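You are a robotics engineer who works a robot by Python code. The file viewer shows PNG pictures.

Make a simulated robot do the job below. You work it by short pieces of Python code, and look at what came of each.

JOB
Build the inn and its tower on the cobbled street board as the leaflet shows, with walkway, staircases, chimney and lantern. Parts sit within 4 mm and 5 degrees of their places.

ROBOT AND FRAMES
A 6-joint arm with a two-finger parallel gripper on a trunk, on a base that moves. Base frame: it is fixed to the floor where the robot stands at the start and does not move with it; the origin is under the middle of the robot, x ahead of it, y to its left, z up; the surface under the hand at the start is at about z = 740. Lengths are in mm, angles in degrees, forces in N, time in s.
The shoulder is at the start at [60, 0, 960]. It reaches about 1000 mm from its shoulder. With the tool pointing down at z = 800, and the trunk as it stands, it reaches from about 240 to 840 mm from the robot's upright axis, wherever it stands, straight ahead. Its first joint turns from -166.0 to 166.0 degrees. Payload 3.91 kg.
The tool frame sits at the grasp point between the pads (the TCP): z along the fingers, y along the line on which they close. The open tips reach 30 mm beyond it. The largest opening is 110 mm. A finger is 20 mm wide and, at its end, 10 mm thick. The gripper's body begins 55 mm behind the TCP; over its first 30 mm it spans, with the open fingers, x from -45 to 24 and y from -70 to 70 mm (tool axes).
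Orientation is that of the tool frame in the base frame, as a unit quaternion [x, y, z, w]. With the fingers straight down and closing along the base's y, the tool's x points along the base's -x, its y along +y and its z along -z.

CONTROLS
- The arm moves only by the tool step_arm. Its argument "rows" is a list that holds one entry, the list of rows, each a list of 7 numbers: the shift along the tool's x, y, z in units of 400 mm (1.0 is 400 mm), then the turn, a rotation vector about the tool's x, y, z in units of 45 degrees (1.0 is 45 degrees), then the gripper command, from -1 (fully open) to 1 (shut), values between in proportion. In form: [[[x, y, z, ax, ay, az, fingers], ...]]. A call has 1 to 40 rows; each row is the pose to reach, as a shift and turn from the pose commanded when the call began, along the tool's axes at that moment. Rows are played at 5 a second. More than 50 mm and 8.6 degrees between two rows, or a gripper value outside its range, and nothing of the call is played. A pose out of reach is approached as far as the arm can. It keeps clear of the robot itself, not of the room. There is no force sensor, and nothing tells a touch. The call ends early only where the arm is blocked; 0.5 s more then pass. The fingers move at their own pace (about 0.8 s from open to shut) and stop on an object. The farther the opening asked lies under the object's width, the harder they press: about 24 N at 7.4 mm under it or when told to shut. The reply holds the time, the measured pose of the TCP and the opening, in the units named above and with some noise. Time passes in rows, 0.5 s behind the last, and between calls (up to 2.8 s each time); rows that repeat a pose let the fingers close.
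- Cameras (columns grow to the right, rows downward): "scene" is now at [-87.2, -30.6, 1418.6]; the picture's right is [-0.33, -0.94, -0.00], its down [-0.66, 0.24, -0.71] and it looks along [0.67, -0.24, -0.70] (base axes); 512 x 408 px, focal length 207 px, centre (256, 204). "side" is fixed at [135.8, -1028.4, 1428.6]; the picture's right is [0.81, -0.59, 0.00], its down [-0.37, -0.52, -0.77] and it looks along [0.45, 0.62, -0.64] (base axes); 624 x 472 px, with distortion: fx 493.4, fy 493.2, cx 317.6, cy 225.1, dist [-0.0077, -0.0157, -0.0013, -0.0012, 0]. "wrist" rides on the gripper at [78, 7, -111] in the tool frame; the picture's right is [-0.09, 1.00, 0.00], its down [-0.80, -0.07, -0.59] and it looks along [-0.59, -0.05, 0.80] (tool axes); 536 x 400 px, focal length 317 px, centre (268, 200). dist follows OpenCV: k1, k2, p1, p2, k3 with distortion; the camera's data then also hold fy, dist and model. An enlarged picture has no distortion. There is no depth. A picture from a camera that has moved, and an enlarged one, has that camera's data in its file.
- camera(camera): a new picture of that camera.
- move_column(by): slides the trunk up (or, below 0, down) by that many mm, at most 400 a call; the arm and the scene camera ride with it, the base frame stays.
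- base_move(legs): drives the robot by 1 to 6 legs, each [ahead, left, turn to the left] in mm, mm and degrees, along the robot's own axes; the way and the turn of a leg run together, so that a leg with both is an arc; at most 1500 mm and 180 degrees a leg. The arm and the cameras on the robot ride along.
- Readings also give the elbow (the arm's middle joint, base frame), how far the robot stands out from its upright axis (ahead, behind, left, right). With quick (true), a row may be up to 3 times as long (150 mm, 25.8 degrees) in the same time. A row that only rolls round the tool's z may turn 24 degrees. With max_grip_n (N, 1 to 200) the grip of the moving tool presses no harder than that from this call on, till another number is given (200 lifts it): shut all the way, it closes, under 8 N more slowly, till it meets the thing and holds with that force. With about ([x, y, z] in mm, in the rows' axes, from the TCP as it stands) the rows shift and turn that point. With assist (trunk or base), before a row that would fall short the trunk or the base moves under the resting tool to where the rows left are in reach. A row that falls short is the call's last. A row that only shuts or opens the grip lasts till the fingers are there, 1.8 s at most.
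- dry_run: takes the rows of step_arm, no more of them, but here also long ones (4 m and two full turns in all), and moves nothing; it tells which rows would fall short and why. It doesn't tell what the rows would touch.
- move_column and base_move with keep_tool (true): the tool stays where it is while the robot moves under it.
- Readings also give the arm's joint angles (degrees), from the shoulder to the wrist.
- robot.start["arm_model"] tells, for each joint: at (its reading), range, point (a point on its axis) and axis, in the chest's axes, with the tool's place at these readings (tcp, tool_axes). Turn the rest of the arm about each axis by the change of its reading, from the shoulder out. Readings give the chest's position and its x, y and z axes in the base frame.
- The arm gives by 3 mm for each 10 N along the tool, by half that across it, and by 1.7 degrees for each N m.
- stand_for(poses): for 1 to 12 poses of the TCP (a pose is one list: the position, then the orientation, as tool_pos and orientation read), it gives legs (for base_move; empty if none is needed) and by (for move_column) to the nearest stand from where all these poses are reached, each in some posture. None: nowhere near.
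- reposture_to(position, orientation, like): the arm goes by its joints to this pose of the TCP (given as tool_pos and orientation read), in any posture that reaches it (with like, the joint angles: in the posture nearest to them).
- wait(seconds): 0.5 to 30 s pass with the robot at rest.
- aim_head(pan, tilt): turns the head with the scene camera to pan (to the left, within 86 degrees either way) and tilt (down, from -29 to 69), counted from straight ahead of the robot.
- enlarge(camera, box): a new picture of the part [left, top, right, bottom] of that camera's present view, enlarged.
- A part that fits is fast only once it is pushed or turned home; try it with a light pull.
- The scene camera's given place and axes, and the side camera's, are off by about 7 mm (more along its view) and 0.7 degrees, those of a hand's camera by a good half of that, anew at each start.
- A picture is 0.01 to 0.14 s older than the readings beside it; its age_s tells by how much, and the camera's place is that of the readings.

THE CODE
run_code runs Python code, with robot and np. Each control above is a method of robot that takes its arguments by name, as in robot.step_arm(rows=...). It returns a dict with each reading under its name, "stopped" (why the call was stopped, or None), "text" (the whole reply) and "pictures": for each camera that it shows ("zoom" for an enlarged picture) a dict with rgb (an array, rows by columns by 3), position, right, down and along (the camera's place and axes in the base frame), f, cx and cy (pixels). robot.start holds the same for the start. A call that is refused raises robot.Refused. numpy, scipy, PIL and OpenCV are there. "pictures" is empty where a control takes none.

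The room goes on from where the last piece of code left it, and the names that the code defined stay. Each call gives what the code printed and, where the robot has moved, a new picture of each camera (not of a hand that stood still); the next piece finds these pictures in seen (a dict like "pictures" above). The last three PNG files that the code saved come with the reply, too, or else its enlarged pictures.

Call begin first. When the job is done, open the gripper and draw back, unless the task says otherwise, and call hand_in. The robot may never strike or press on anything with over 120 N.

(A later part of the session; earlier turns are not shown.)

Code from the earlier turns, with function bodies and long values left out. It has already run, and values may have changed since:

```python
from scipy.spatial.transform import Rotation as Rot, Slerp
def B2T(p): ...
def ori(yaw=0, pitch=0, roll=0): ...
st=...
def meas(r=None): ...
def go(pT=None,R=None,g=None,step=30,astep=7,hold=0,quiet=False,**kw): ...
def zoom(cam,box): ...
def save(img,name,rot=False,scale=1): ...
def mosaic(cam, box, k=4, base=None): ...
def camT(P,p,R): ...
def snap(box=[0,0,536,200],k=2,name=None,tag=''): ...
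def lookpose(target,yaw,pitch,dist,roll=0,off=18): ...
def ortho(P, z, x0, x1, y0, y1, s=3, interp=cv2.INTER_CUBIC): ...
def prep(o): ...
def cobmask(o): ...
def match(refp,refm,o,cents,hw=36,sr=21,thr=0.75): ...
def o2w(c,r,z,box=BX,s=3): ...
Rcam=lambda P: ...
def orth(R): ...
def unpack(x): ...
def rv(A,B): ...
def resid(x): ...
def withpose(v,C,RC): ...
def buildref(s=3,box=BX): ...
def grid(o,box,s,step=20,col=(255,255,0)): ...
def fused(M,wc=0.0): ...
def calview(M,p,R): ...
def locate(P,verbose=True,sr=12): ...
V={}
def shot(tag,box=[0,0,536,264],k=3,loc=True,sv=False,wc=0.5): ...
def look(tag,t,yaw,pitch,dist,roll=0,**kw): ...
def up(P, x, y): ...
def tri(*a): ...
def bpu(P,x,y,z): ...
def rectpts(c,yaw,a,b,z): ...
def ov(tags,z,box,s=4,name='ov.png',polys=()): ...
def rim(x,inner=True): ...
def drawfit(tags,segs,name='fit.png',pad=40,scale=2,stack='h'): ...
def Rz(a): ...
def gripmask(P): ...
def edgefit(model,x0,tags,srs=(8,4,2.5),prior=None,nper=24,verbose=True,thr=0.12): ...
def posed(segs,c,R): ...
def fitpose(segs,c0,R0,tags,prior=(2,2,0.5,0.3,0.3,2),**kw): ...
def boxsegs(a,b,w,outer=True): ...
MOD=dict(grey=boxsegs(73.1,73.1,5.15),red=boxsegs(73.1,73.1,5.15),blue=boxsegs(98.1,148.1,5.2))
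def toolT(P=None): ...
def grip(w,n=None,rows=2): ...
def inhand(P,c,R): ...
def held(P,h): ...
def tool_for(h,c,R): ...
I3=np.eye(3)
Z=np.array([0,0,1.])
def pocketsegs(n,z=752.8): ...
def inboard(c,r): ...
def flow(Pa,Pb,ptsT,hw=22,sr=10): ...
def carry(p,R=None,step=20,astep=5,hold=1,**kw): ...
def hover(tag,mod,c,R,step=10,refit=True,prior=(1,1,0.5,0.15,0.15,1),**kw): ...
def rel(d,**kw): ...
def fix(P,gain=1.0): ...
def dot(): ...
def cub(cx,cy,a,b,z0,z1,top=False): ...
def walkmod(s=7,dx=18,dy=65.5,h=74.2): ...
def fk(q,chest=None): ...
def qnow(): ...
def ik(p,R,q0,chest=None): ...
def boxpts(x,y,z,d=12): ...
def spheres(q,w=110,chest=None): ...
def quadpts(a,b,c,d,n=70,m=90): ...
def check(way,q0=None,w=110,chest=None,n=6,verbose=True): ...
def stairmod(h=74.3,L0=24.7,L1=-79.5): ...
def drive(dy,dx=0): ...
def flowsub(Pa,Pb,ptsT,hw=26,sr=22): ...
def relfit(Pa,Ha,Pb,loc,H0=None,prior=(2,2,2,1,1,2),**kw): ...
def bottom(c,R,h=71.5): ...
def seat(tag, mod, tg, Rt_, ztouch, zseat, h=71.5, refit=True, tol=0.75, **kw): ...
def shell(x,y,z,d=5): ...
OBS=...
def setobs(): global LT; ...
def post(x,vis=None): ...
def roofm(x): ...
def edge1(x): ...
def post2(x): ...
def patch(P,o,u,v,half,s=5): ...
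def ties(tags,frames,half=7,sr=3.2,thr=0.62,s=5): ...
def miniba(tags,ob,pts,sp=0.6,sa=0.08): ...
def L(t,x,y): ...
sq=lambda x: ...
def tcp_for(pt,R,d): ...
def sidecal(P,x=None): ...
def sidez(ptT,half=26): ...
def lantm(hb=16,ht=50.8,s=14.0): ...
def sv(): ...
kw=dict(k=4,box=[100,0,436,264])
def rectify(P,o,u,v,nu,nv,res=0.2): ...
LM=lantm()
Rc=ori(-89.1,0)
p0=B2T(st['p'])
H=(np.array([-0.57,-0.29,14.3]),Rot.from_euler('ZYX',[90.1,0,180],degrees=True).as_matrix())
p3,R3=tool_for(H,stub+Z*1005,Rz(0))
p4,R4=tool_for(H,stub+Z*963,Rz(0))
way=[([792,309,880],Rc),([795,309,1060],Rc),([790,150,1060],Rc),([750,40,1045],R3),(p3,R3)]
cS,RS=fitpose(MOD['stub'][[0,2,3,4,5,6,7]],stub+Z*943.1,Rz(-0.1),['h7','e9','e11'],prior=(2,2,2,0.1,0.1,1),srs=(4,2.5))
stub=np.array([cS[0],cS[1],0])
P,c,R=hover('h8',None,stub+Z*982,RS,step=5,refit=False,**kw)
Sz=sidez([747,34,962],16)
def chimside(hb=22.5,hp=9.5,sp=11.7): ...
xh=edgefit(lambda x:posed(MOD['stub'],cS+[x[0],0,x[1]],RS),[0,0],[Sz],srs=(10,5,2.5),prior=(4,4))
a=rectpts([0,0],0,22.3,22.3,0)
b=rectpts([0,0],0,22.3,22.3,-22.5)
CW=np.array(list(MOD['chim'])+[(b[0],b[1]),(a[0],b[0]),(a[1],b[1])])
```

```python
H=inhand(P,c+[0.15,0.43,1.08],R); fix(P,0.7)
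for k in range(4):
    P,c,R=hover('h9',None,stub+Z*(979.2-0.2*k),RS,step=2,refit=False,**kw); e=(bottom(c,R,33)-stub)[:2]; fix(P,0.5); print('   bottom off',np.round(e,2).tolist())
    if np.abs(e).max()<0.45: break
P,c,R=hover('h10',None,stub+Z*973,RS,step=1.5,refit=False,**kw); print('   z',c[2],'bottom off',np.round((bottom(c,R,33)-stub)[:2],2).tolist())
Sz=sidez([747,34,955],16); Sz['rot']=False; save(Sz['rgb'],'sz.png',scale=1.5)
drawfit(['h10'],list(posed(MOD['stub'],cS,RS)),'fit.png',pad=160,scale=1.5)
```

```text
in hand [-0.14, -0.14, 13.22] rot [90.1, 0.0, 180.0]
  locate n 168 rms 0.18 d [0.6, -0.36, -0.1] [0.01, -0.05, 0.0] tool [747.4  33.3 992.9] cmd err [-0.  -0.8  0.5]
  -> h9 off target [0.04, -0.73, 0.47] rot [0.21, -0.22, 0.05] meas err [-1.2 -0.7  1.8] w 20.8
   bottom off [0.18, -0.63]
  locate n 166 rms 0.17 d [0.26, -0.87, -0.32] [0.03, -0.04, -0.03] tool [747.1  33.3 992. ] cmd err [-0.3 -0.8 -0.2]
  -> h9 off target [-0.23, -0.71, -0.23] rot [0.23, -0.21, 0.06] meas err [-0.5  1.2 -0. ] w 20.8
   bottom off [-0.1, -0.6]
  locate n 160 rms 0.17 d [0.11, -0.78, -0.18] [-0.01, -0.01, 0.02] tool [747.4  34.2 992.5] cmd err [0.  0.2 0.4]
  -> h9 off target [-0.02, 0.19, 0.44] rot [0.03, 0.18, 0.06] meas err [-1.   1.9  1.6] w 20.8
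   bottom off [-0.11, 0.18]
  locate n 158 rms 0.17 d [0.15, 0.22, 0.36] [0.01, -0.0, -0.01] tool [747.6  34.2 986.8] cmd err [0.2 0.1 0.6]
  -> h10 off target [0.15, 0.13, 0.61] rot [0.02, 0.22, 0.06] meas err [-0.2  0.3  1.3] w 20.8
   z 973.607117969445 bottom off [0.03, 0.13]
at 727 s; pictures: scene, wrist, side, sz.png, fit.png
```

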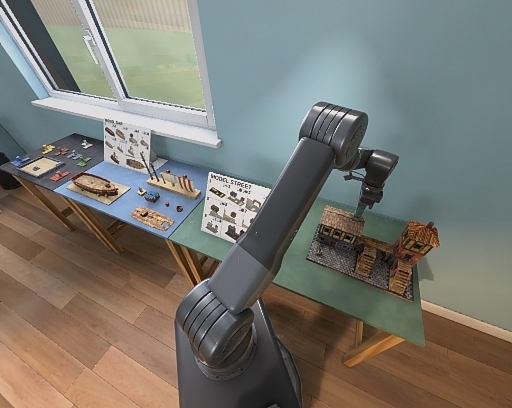

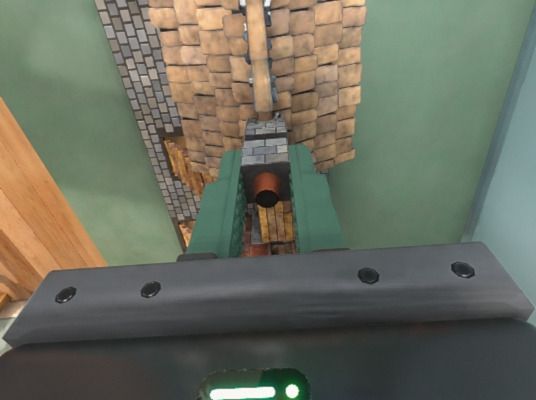

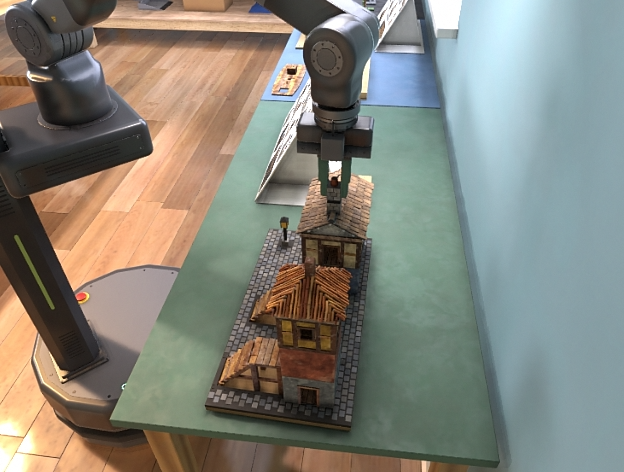

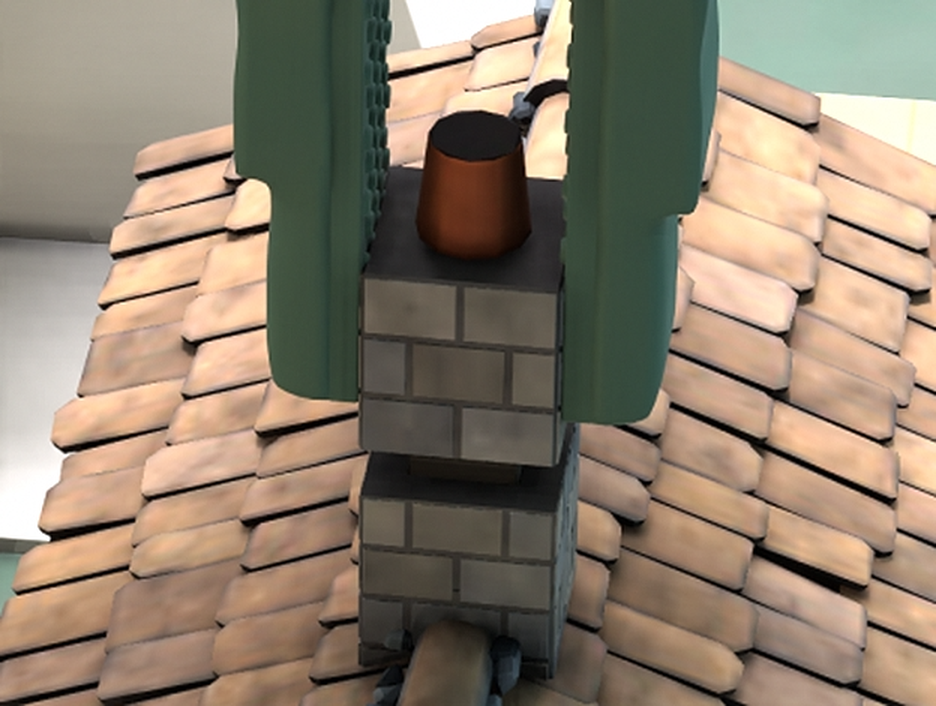

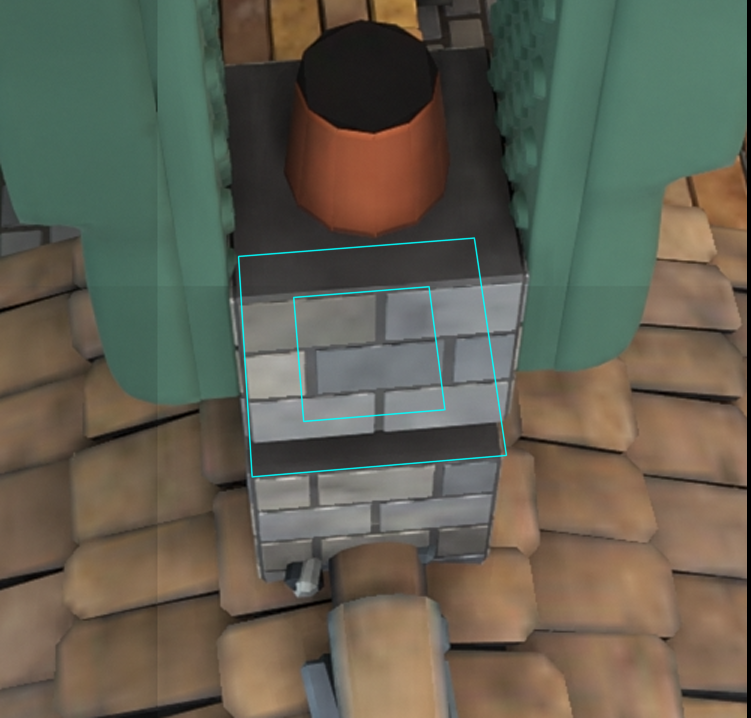

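```python
P,c,R=hover('h11',None,stub+Z*968.5,RS,step=1.5,refit=False,**kw); print('   z',c[2])
if c[2]<970.3:
    P,c,R=hover('h12',None,stub+Z*965.0,RS,step=1.2,refit=False,**kw); print('   z',c[2])
Sz=sidez([747,34,955],16); Sz['rot']=False; save(Sz['rgb'],'sz.png',scale=1.5)
drawfit([P],list(posed(MOD['stub'],cS,RS)),'fit.png',pad=160,scale=1.5)
```

```text
locate n 153 rms 0.19 d [0.27, -0.26, 0.79] [0.01, -0.0, 0.05] tool [747.4  33.8 982. ] cmd err [-0.  -0.3  0.3]
  -> h11 off target [-0.05, -0.26, 0.32] rot [0.03, 0.19, 0.06] meas err [-0.7  0.8 -0.8] w 20.8
   z 968.818617148964
  locate n 152 rms 0.18 d [0.41, -0.09, 0.01] [0.02, -0.02, -0.05] tool [747.2  34.1 980.2] cmd err [-0.2  0.   2. ]
  -> h12 off target [-0.26, 0.0, 2.01] rot [-0.02, 0.11, 0.09] meas err [-1.7  0.9  2.8] w 20.8
   z 967.0063933806229
at 730 s; pictures: scene, wrist, side, sz.png, fit.png
```

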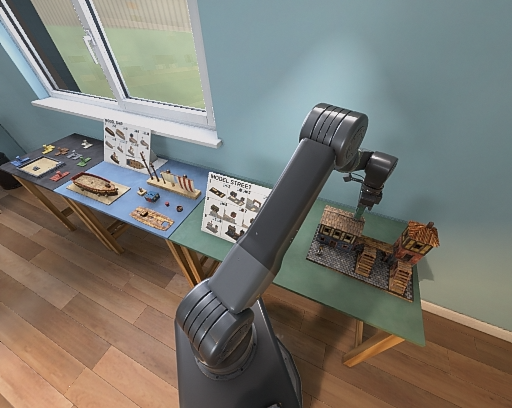

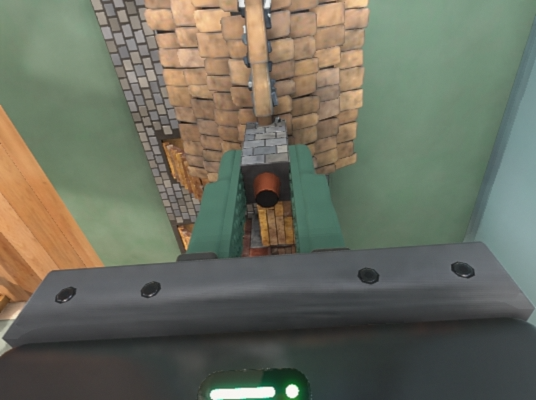

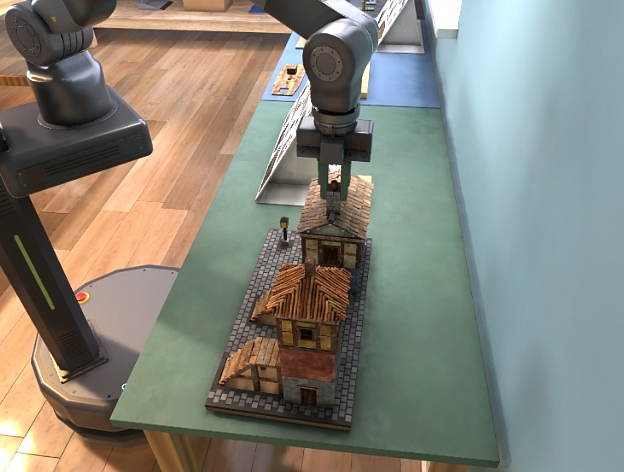

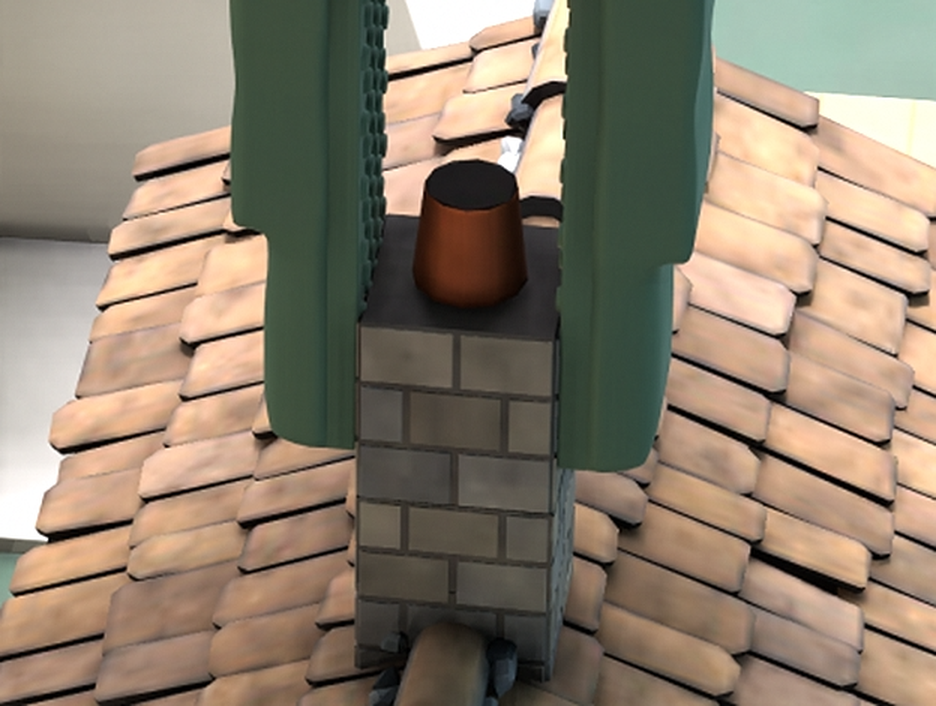

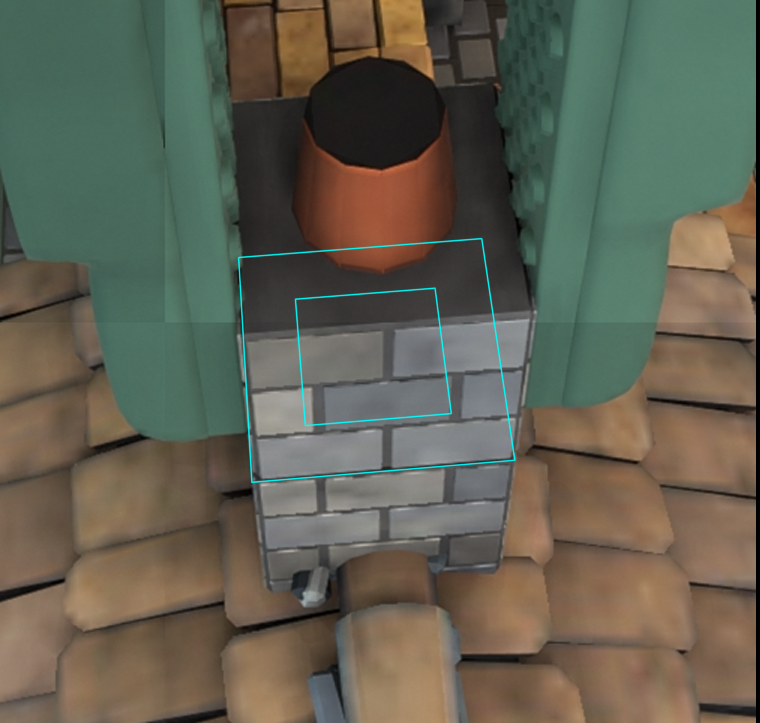

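```python
carry(B2T(st['p'])+[0.2,0,1.6],step=1,hold=1)
grip(30,rows=2); grip(60,rows=2)
go(B2T(st['p'])+[0,0,70],step=12,hold=2)
P=shot('i1')
OBS['chim']=shell((735,760),(22,46),(943,982)); setobs()
for nm,args in {'a':([720,-30,850],0,40,400),'b':([720,60,850],0,35,330),'c':([730,-170,880],0,35,330)}.items():
    p_,R_=lookpose(*args,0); print(nm,p_); check([([640,30,1080],ori(0,10)),(p_,R_)],w=60)
save(P['rgb'],'i1.png',True)
```

```text
t=730 T [747.5  35.2 980. ] err [-0.1  1.1  0.2] rerr [-0.08, 0.32, -0.08] w 20.8 J [62.3, 58.9, 0.0, 55.9, -0.2, 65.3, 73.1] stop None
t=731 T [747.2  35.3 980.2] err [-0.4  1.3  0.4] rerr [0.15, -0.02, 0.07] w 30.2 J [62.4, 58.7, 0.0, 56.2, 0.1, 64.9, 72.9] stop None
t=732 T [747.   34.9 978.8] err [-0.7  0.8 -1. ] rerr [0.15, -0.02, 0.07] w 60.1 J [62.4, 58.8, 0.0, 56.2, 0.1, 64.9, 72.9] stop None
t=734 T [ 747.3   36.  1049.4] err [-0.3  1.9 -0.4] rerr [0.25, -0.06, 0.07] w 60.1 J [62.3, 53.9, 0.0, 53.3, 0.1, 72.6, 72.9] stop None
  locate n 267 rms 0.14 d [0.24, -0.03, -0.35] [-0.0, 0.02, 0.03] tool [ 747.8   35.  1049.7] cmd err [ 0.1  0.9 -0.1]
a [ 511.9  -37.  1027.1]
[ 640   30 1080] q [ 67.4  37.6  78.3   4.5  54.8 -24.2] ikerr 0.0 jmargin 46 leaflet {'fing': 45}
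[ 511.9  -37.  1027.1] q [ 94.4  33.9  97.6  58.9  34.4 -95.1] ikerr 0.0 jmargin 54 leaflet {}
b [ 584.    53.  1002.4]
[ 640   30 1080] q [ 67.4  37.6  78.3   4.5  54.8 -24.2] ikerr 0.0 jmargin 46 leaflet {'fing': 45}
[ 584.    53.  1002.4] q [ 75.3  35.8  99.   51.2  21.5 -74.3] ikerr 0.0 jmargin 53 leaflet {}
c [ 594.  -177.  1032.4]
[ 640   30 1080] q [ 67.4  37.6  78.3   4.5  54.8 -24.2] ikerr 0.0 jmargin 46 leaflet {'fing': 45}
[ 594.  -177.  1032.4] q [ 94.6  47.9  68.8  37.7  45.2 -71.9] ikerr 0.0 jmargin 64 leaflet {}
at 734 s; pictures: scene, wrist, side, i1.png
```

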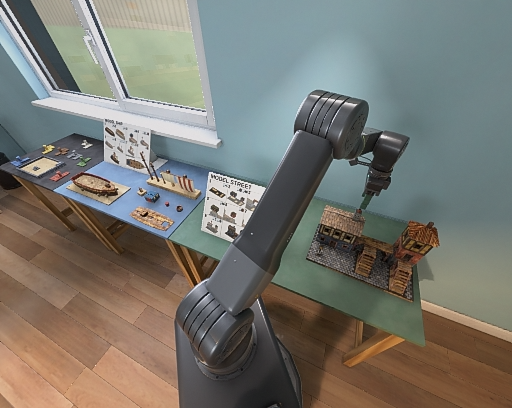

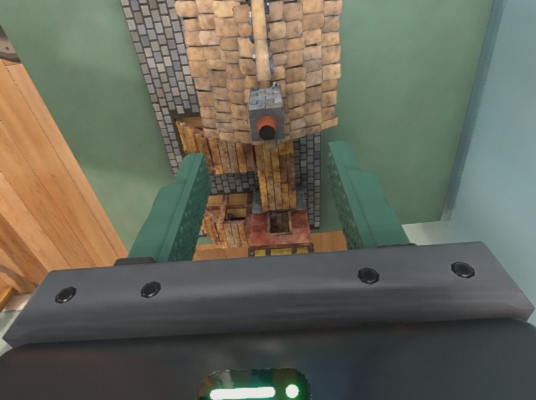

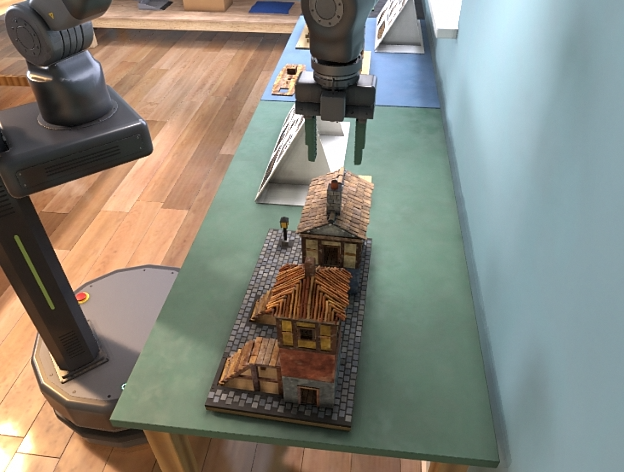

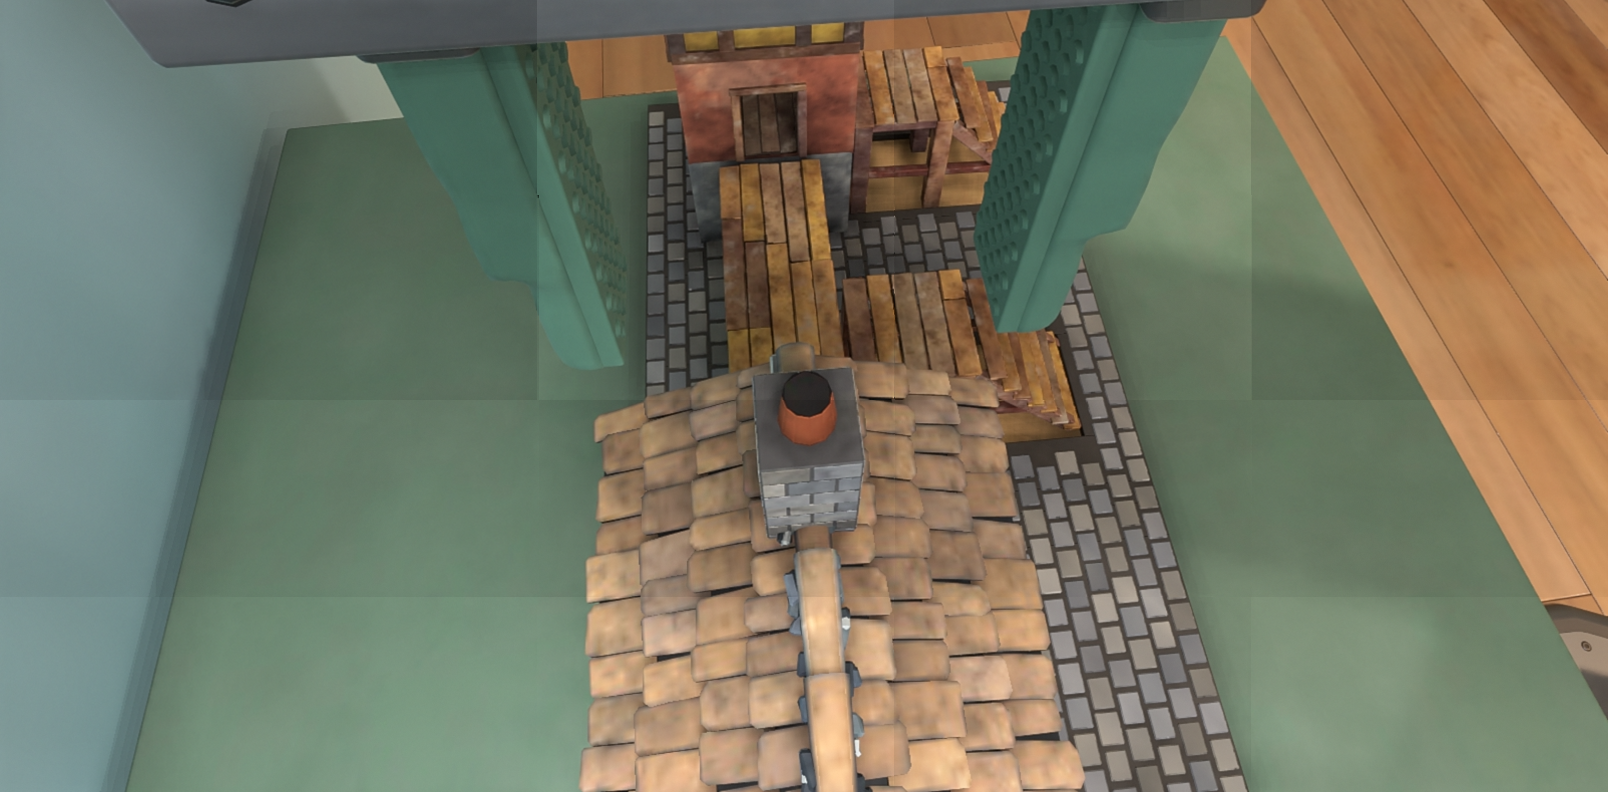

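```python
go([720,30,1100],ori(-90,0),quiet=True); go([640,30,1100],ori(0,10),g=-1,quiet=True)
p_,R_=lookpose([720,-40,870],0,38,400,0); check([(p_,R_)],w=110)
go(p_,R_,hold=2); P=shot('i2'); save(P['rgb'],'i2.png',True)
p2_,R2_=lookpose([720,-40,850],0,50,400,0); check([(p2_,R2_)],w=110)
M=mosaic('scene',[195,160,305,270],k=6); save(M['rgb'],'leaf_s.png',scale=1.5)
import glob; print(sorted(glob.glob('*leaf*')+glob.glob('*lf*')))
```

```text
[ 518.2  -47.  1054.2] q [ 92.9  31.4  95.   49.5  36.6 -83.9] ikerr 0.0 jmargin 57 leaflet {}
t=741 T [ 518.1  -47.6 1053.6] err [-0.1 -0.6 -0.6] rerr [-0.14, -0.03, -0.2] w 110.1 J [92.8, 31.3, 0.0, 95.5, 50.0, 35.9, -84.2] stop None
  locate n 103 rms 0.17 d [-0.57, 0.45, -0.52] [0.06, 0.16, -0.08] tool [ 517.9  -46.7 1053.6] cmd err [-0.3  0.3 -0.6]
[484.3 -47.  988.2] q [ 105.2   41.4  100.5   82.1   41.9 -127.2] ikerr 0.0 jmargin 45 leaflet {}
['leaf1.png', 'leaf2.png', 'leaf3.png', 'leaf4.png', 'leaf_s.png']
at 741 s; pictures: scene, wrist, side, i2.png, leaf_s.png
```

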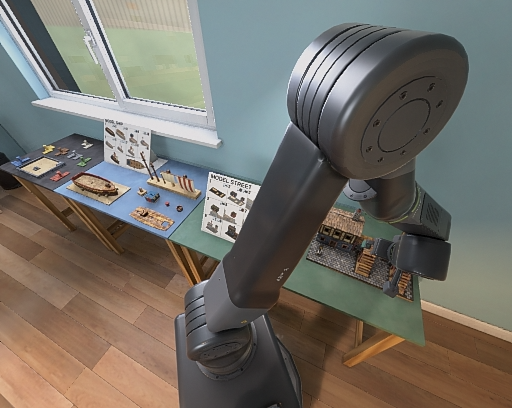

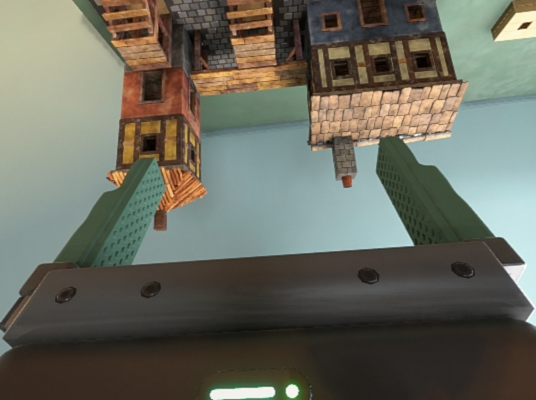

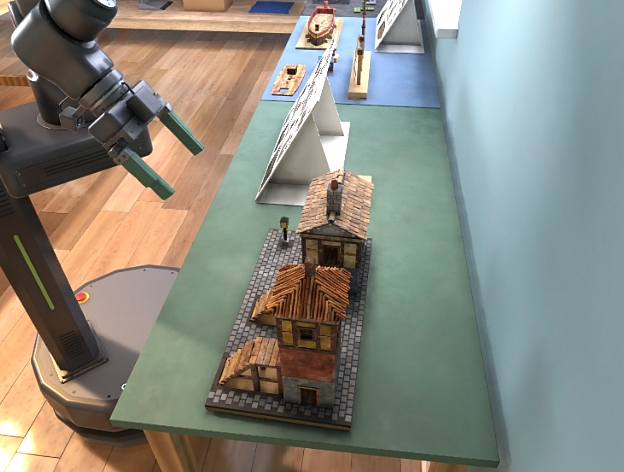

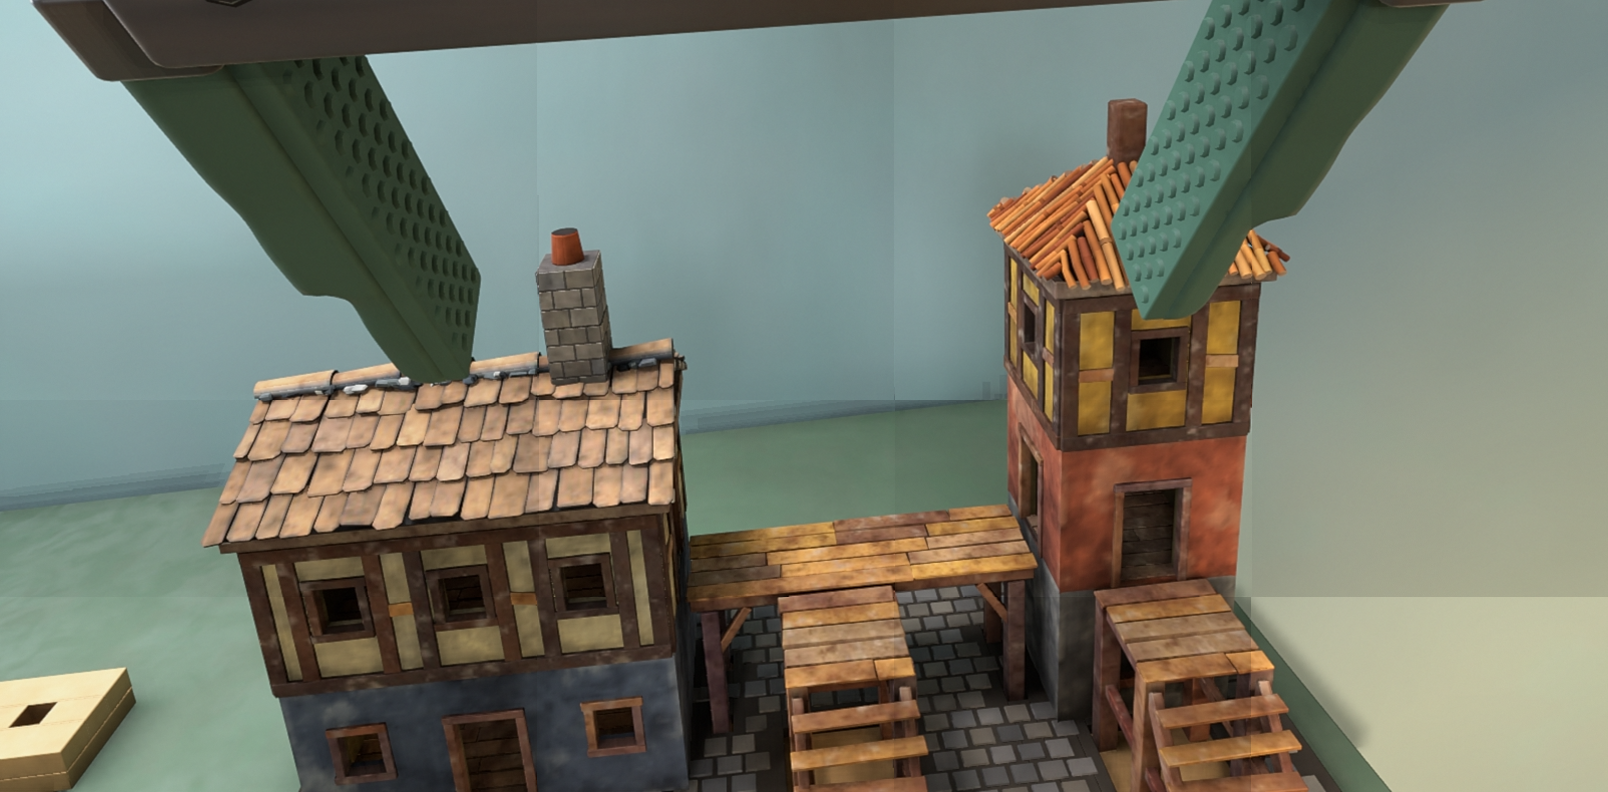

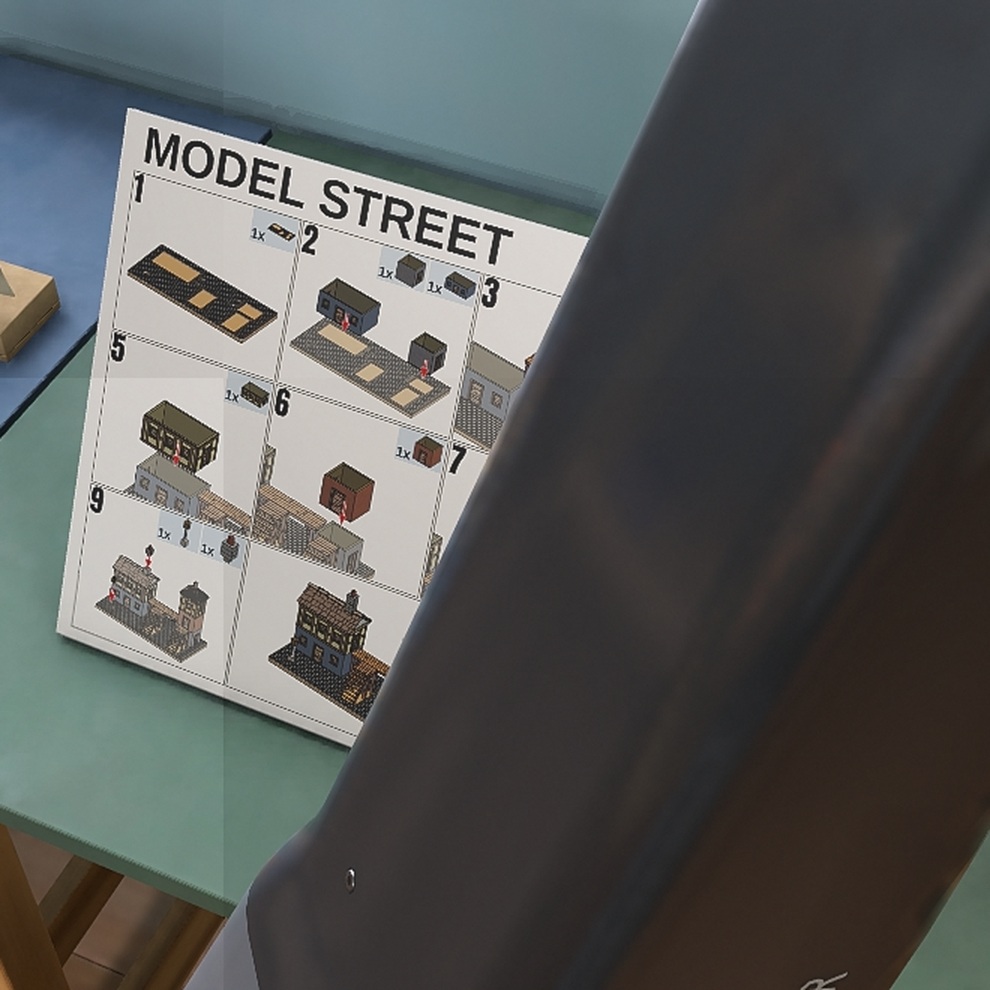

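View /workdir/runs/start0/leaf3.png

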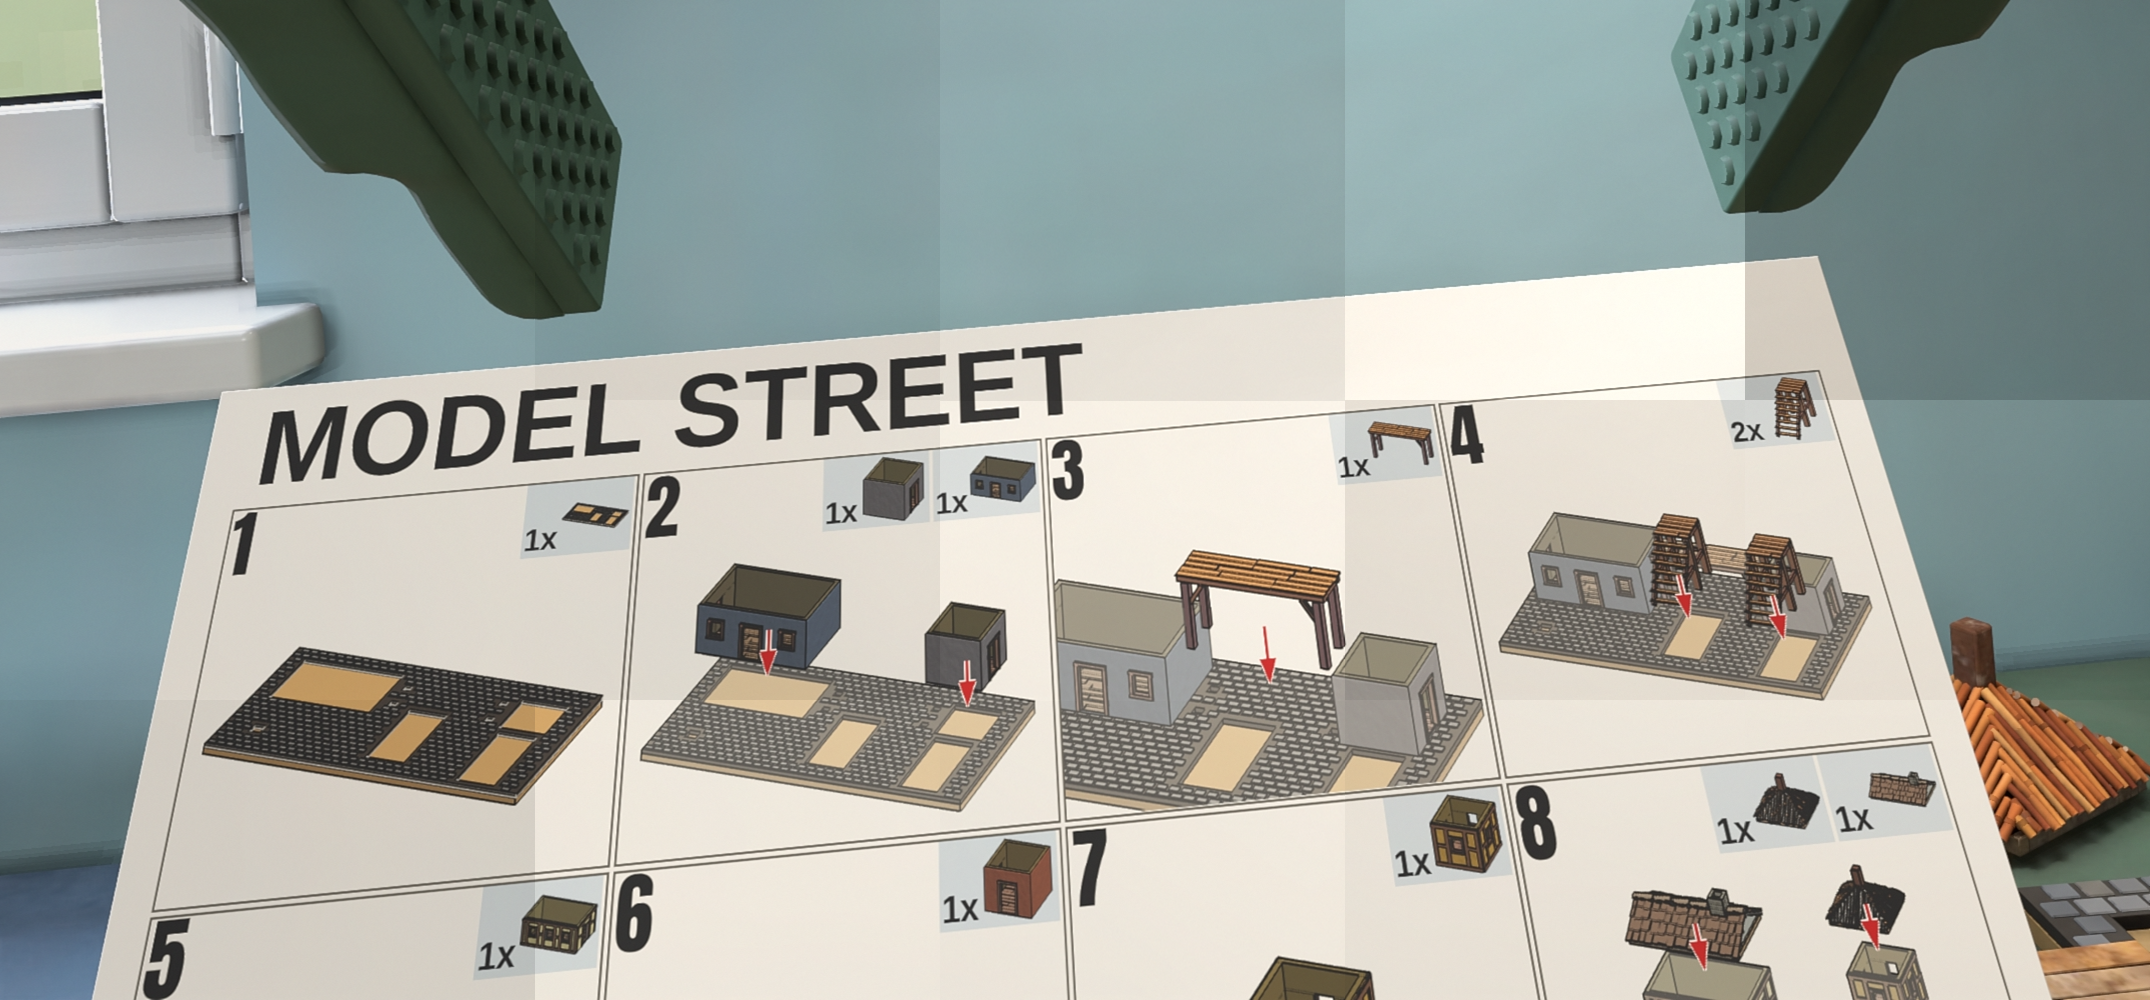

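View /workdir/runs/start0/leaf4.png

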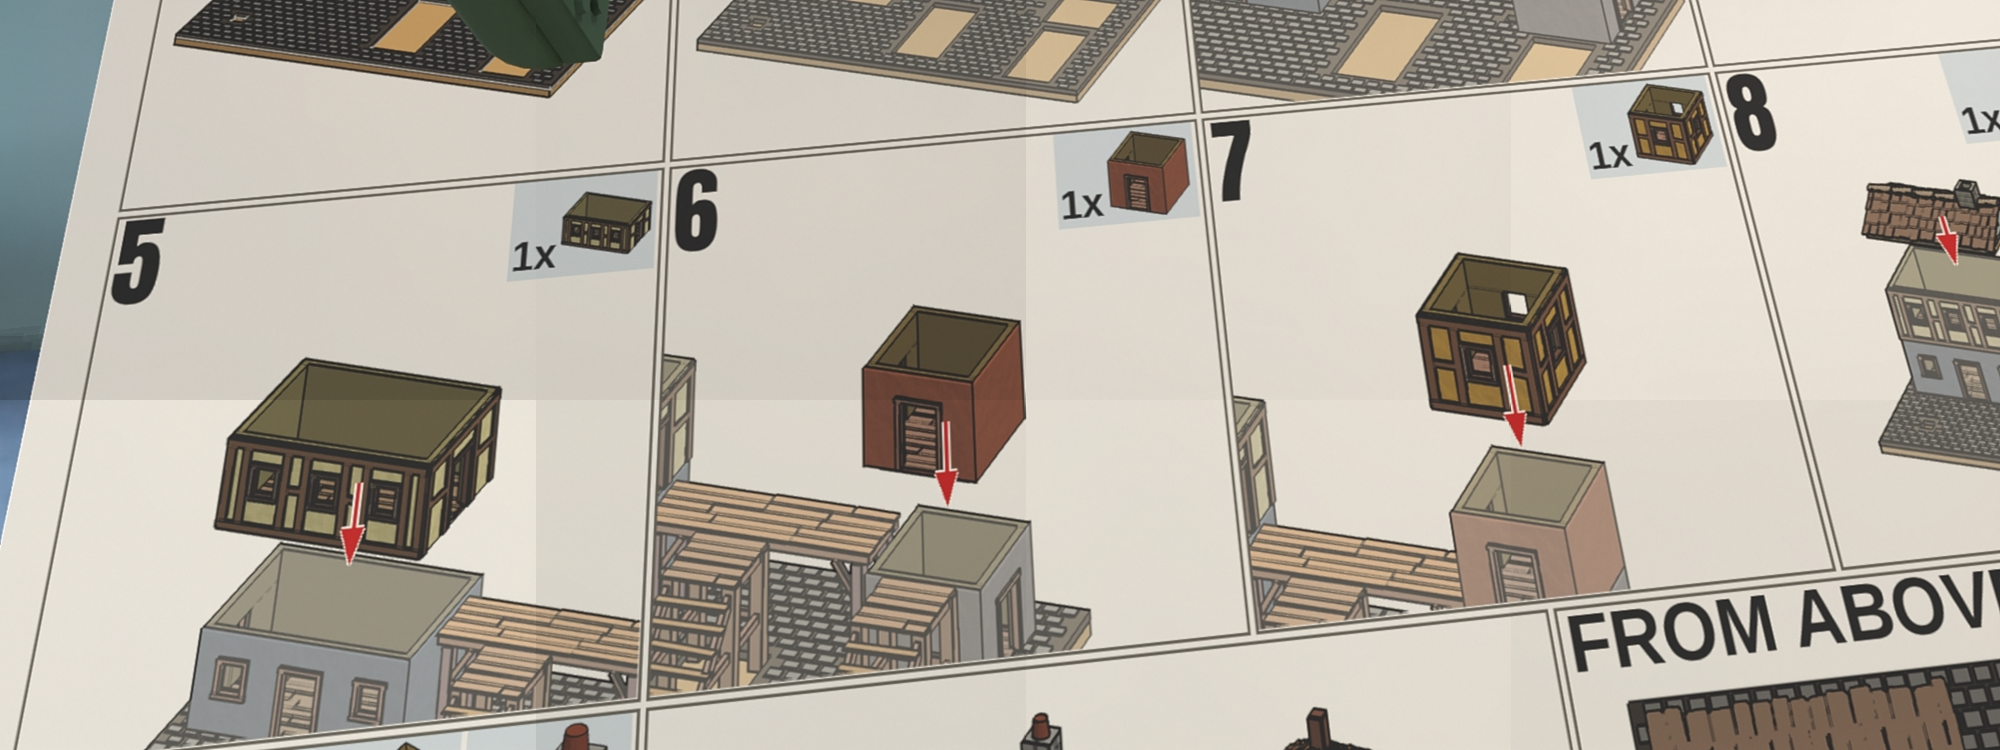

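```python
pa_,Ra_=lookpose([690,40,800],0,15,430,0); pb_,Rb_=lookpose([700,-130,810],0,15,430,0)
check([(pa_,Ra_),(pb_,Rb_)],w=110)
go(pa_,Ra_,hold=2); Pa=shot('i3'); go(pb_,Rb_,hold=2); Pb=shot('i4')
print('chimney'); fitpose(MOD['chim'],np.array([747.2,34.0,966.8]),I3,['i1','i2','i3'],prior=(3,3,3,0.5,0.5,3),srs=(5,3,2))
print('lantern'); fitpose(LM[:8],np.array([637.7,123.5,816.3]),I3,['i3','g12'],prior=(3,3,3,3,3,3),srs=(5,3,2))
print('holder hole',[np.round(bpu('i2',33,714,759.3),1).tolist()])
save(Pa['rgb'],'i3.png',True); save(Pb['rgb'],'i4.png',True)
M=mosaic('side',[200,160,400,440],k=4) if False else None
z=zoom('side',[130,160,470,440]); save(z['rgb'],'sz.png',scale=1.8)
```

```text
[ 559.9   33.  1073.6] q [ 71.9  29.3  93.5   9.4  44.  -32.4] ikerr 0.0 jmargin 56 leaflet {}
[ 569.9 -137.  1083.6] q [ 87.5  41.5  70.1  11.8  57.6 -47.4] ikerr 0.0 jmargin 57 leaflet {}
t=742 T [ 561.5   35.2 1074.2] err [1.6 2.2 0.6] rerr [-0.29, 0.18, -0.08] w 110.1 J [71.4, 28.9, 0.0, 93.9, 8.9, 43.8, -31.5] stop None
  locate n 602 rms 0.15 d [-1.18, 0.44, -0.26] [-0.07, -0.04, -0.03] tool [ 560.1   35.2 1073.8] cmd err [0.3 2.2 0.2]
t=744 T [ 569.4 -135.5 1085.2] err [-0.5  1.5  1.6] rerr [-0.14, 0.12, -0.06] w 110.1 J [87.3, 40.8, 0.0, 70.8, 11.7, 57.4, -47.1] stop None
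  locate n 497 rms 0.20 d [-0.9, 1.08, 0.3] [0.01, -0.13, 0.06] tool [ 569.3 -134.2 1085.1] cmd err [-0.6  2.8  1.5]
chimney
  fit [0.64, 0.41, -0.2, 0.96, -0.23, 0.12] n 233 med 0.53
  part at [747.84, 34.41, 966.6] yaw,pitch,roll [0.12, -0.23, 0.96]
lantern
  fit [0.22, 0.04, -0.06, -0.12, 0.06, 0.54] n 305 med 0.27
  part at [637.92, 123.54, 816.24] yaw,pitch,roll [0.54, 0.06, -0.12]
holder hole [[772.8, 310.0, 759.3]]
at 744 s; pictures: scene, wrist, side, i3.png, i4.png, sz.png
```

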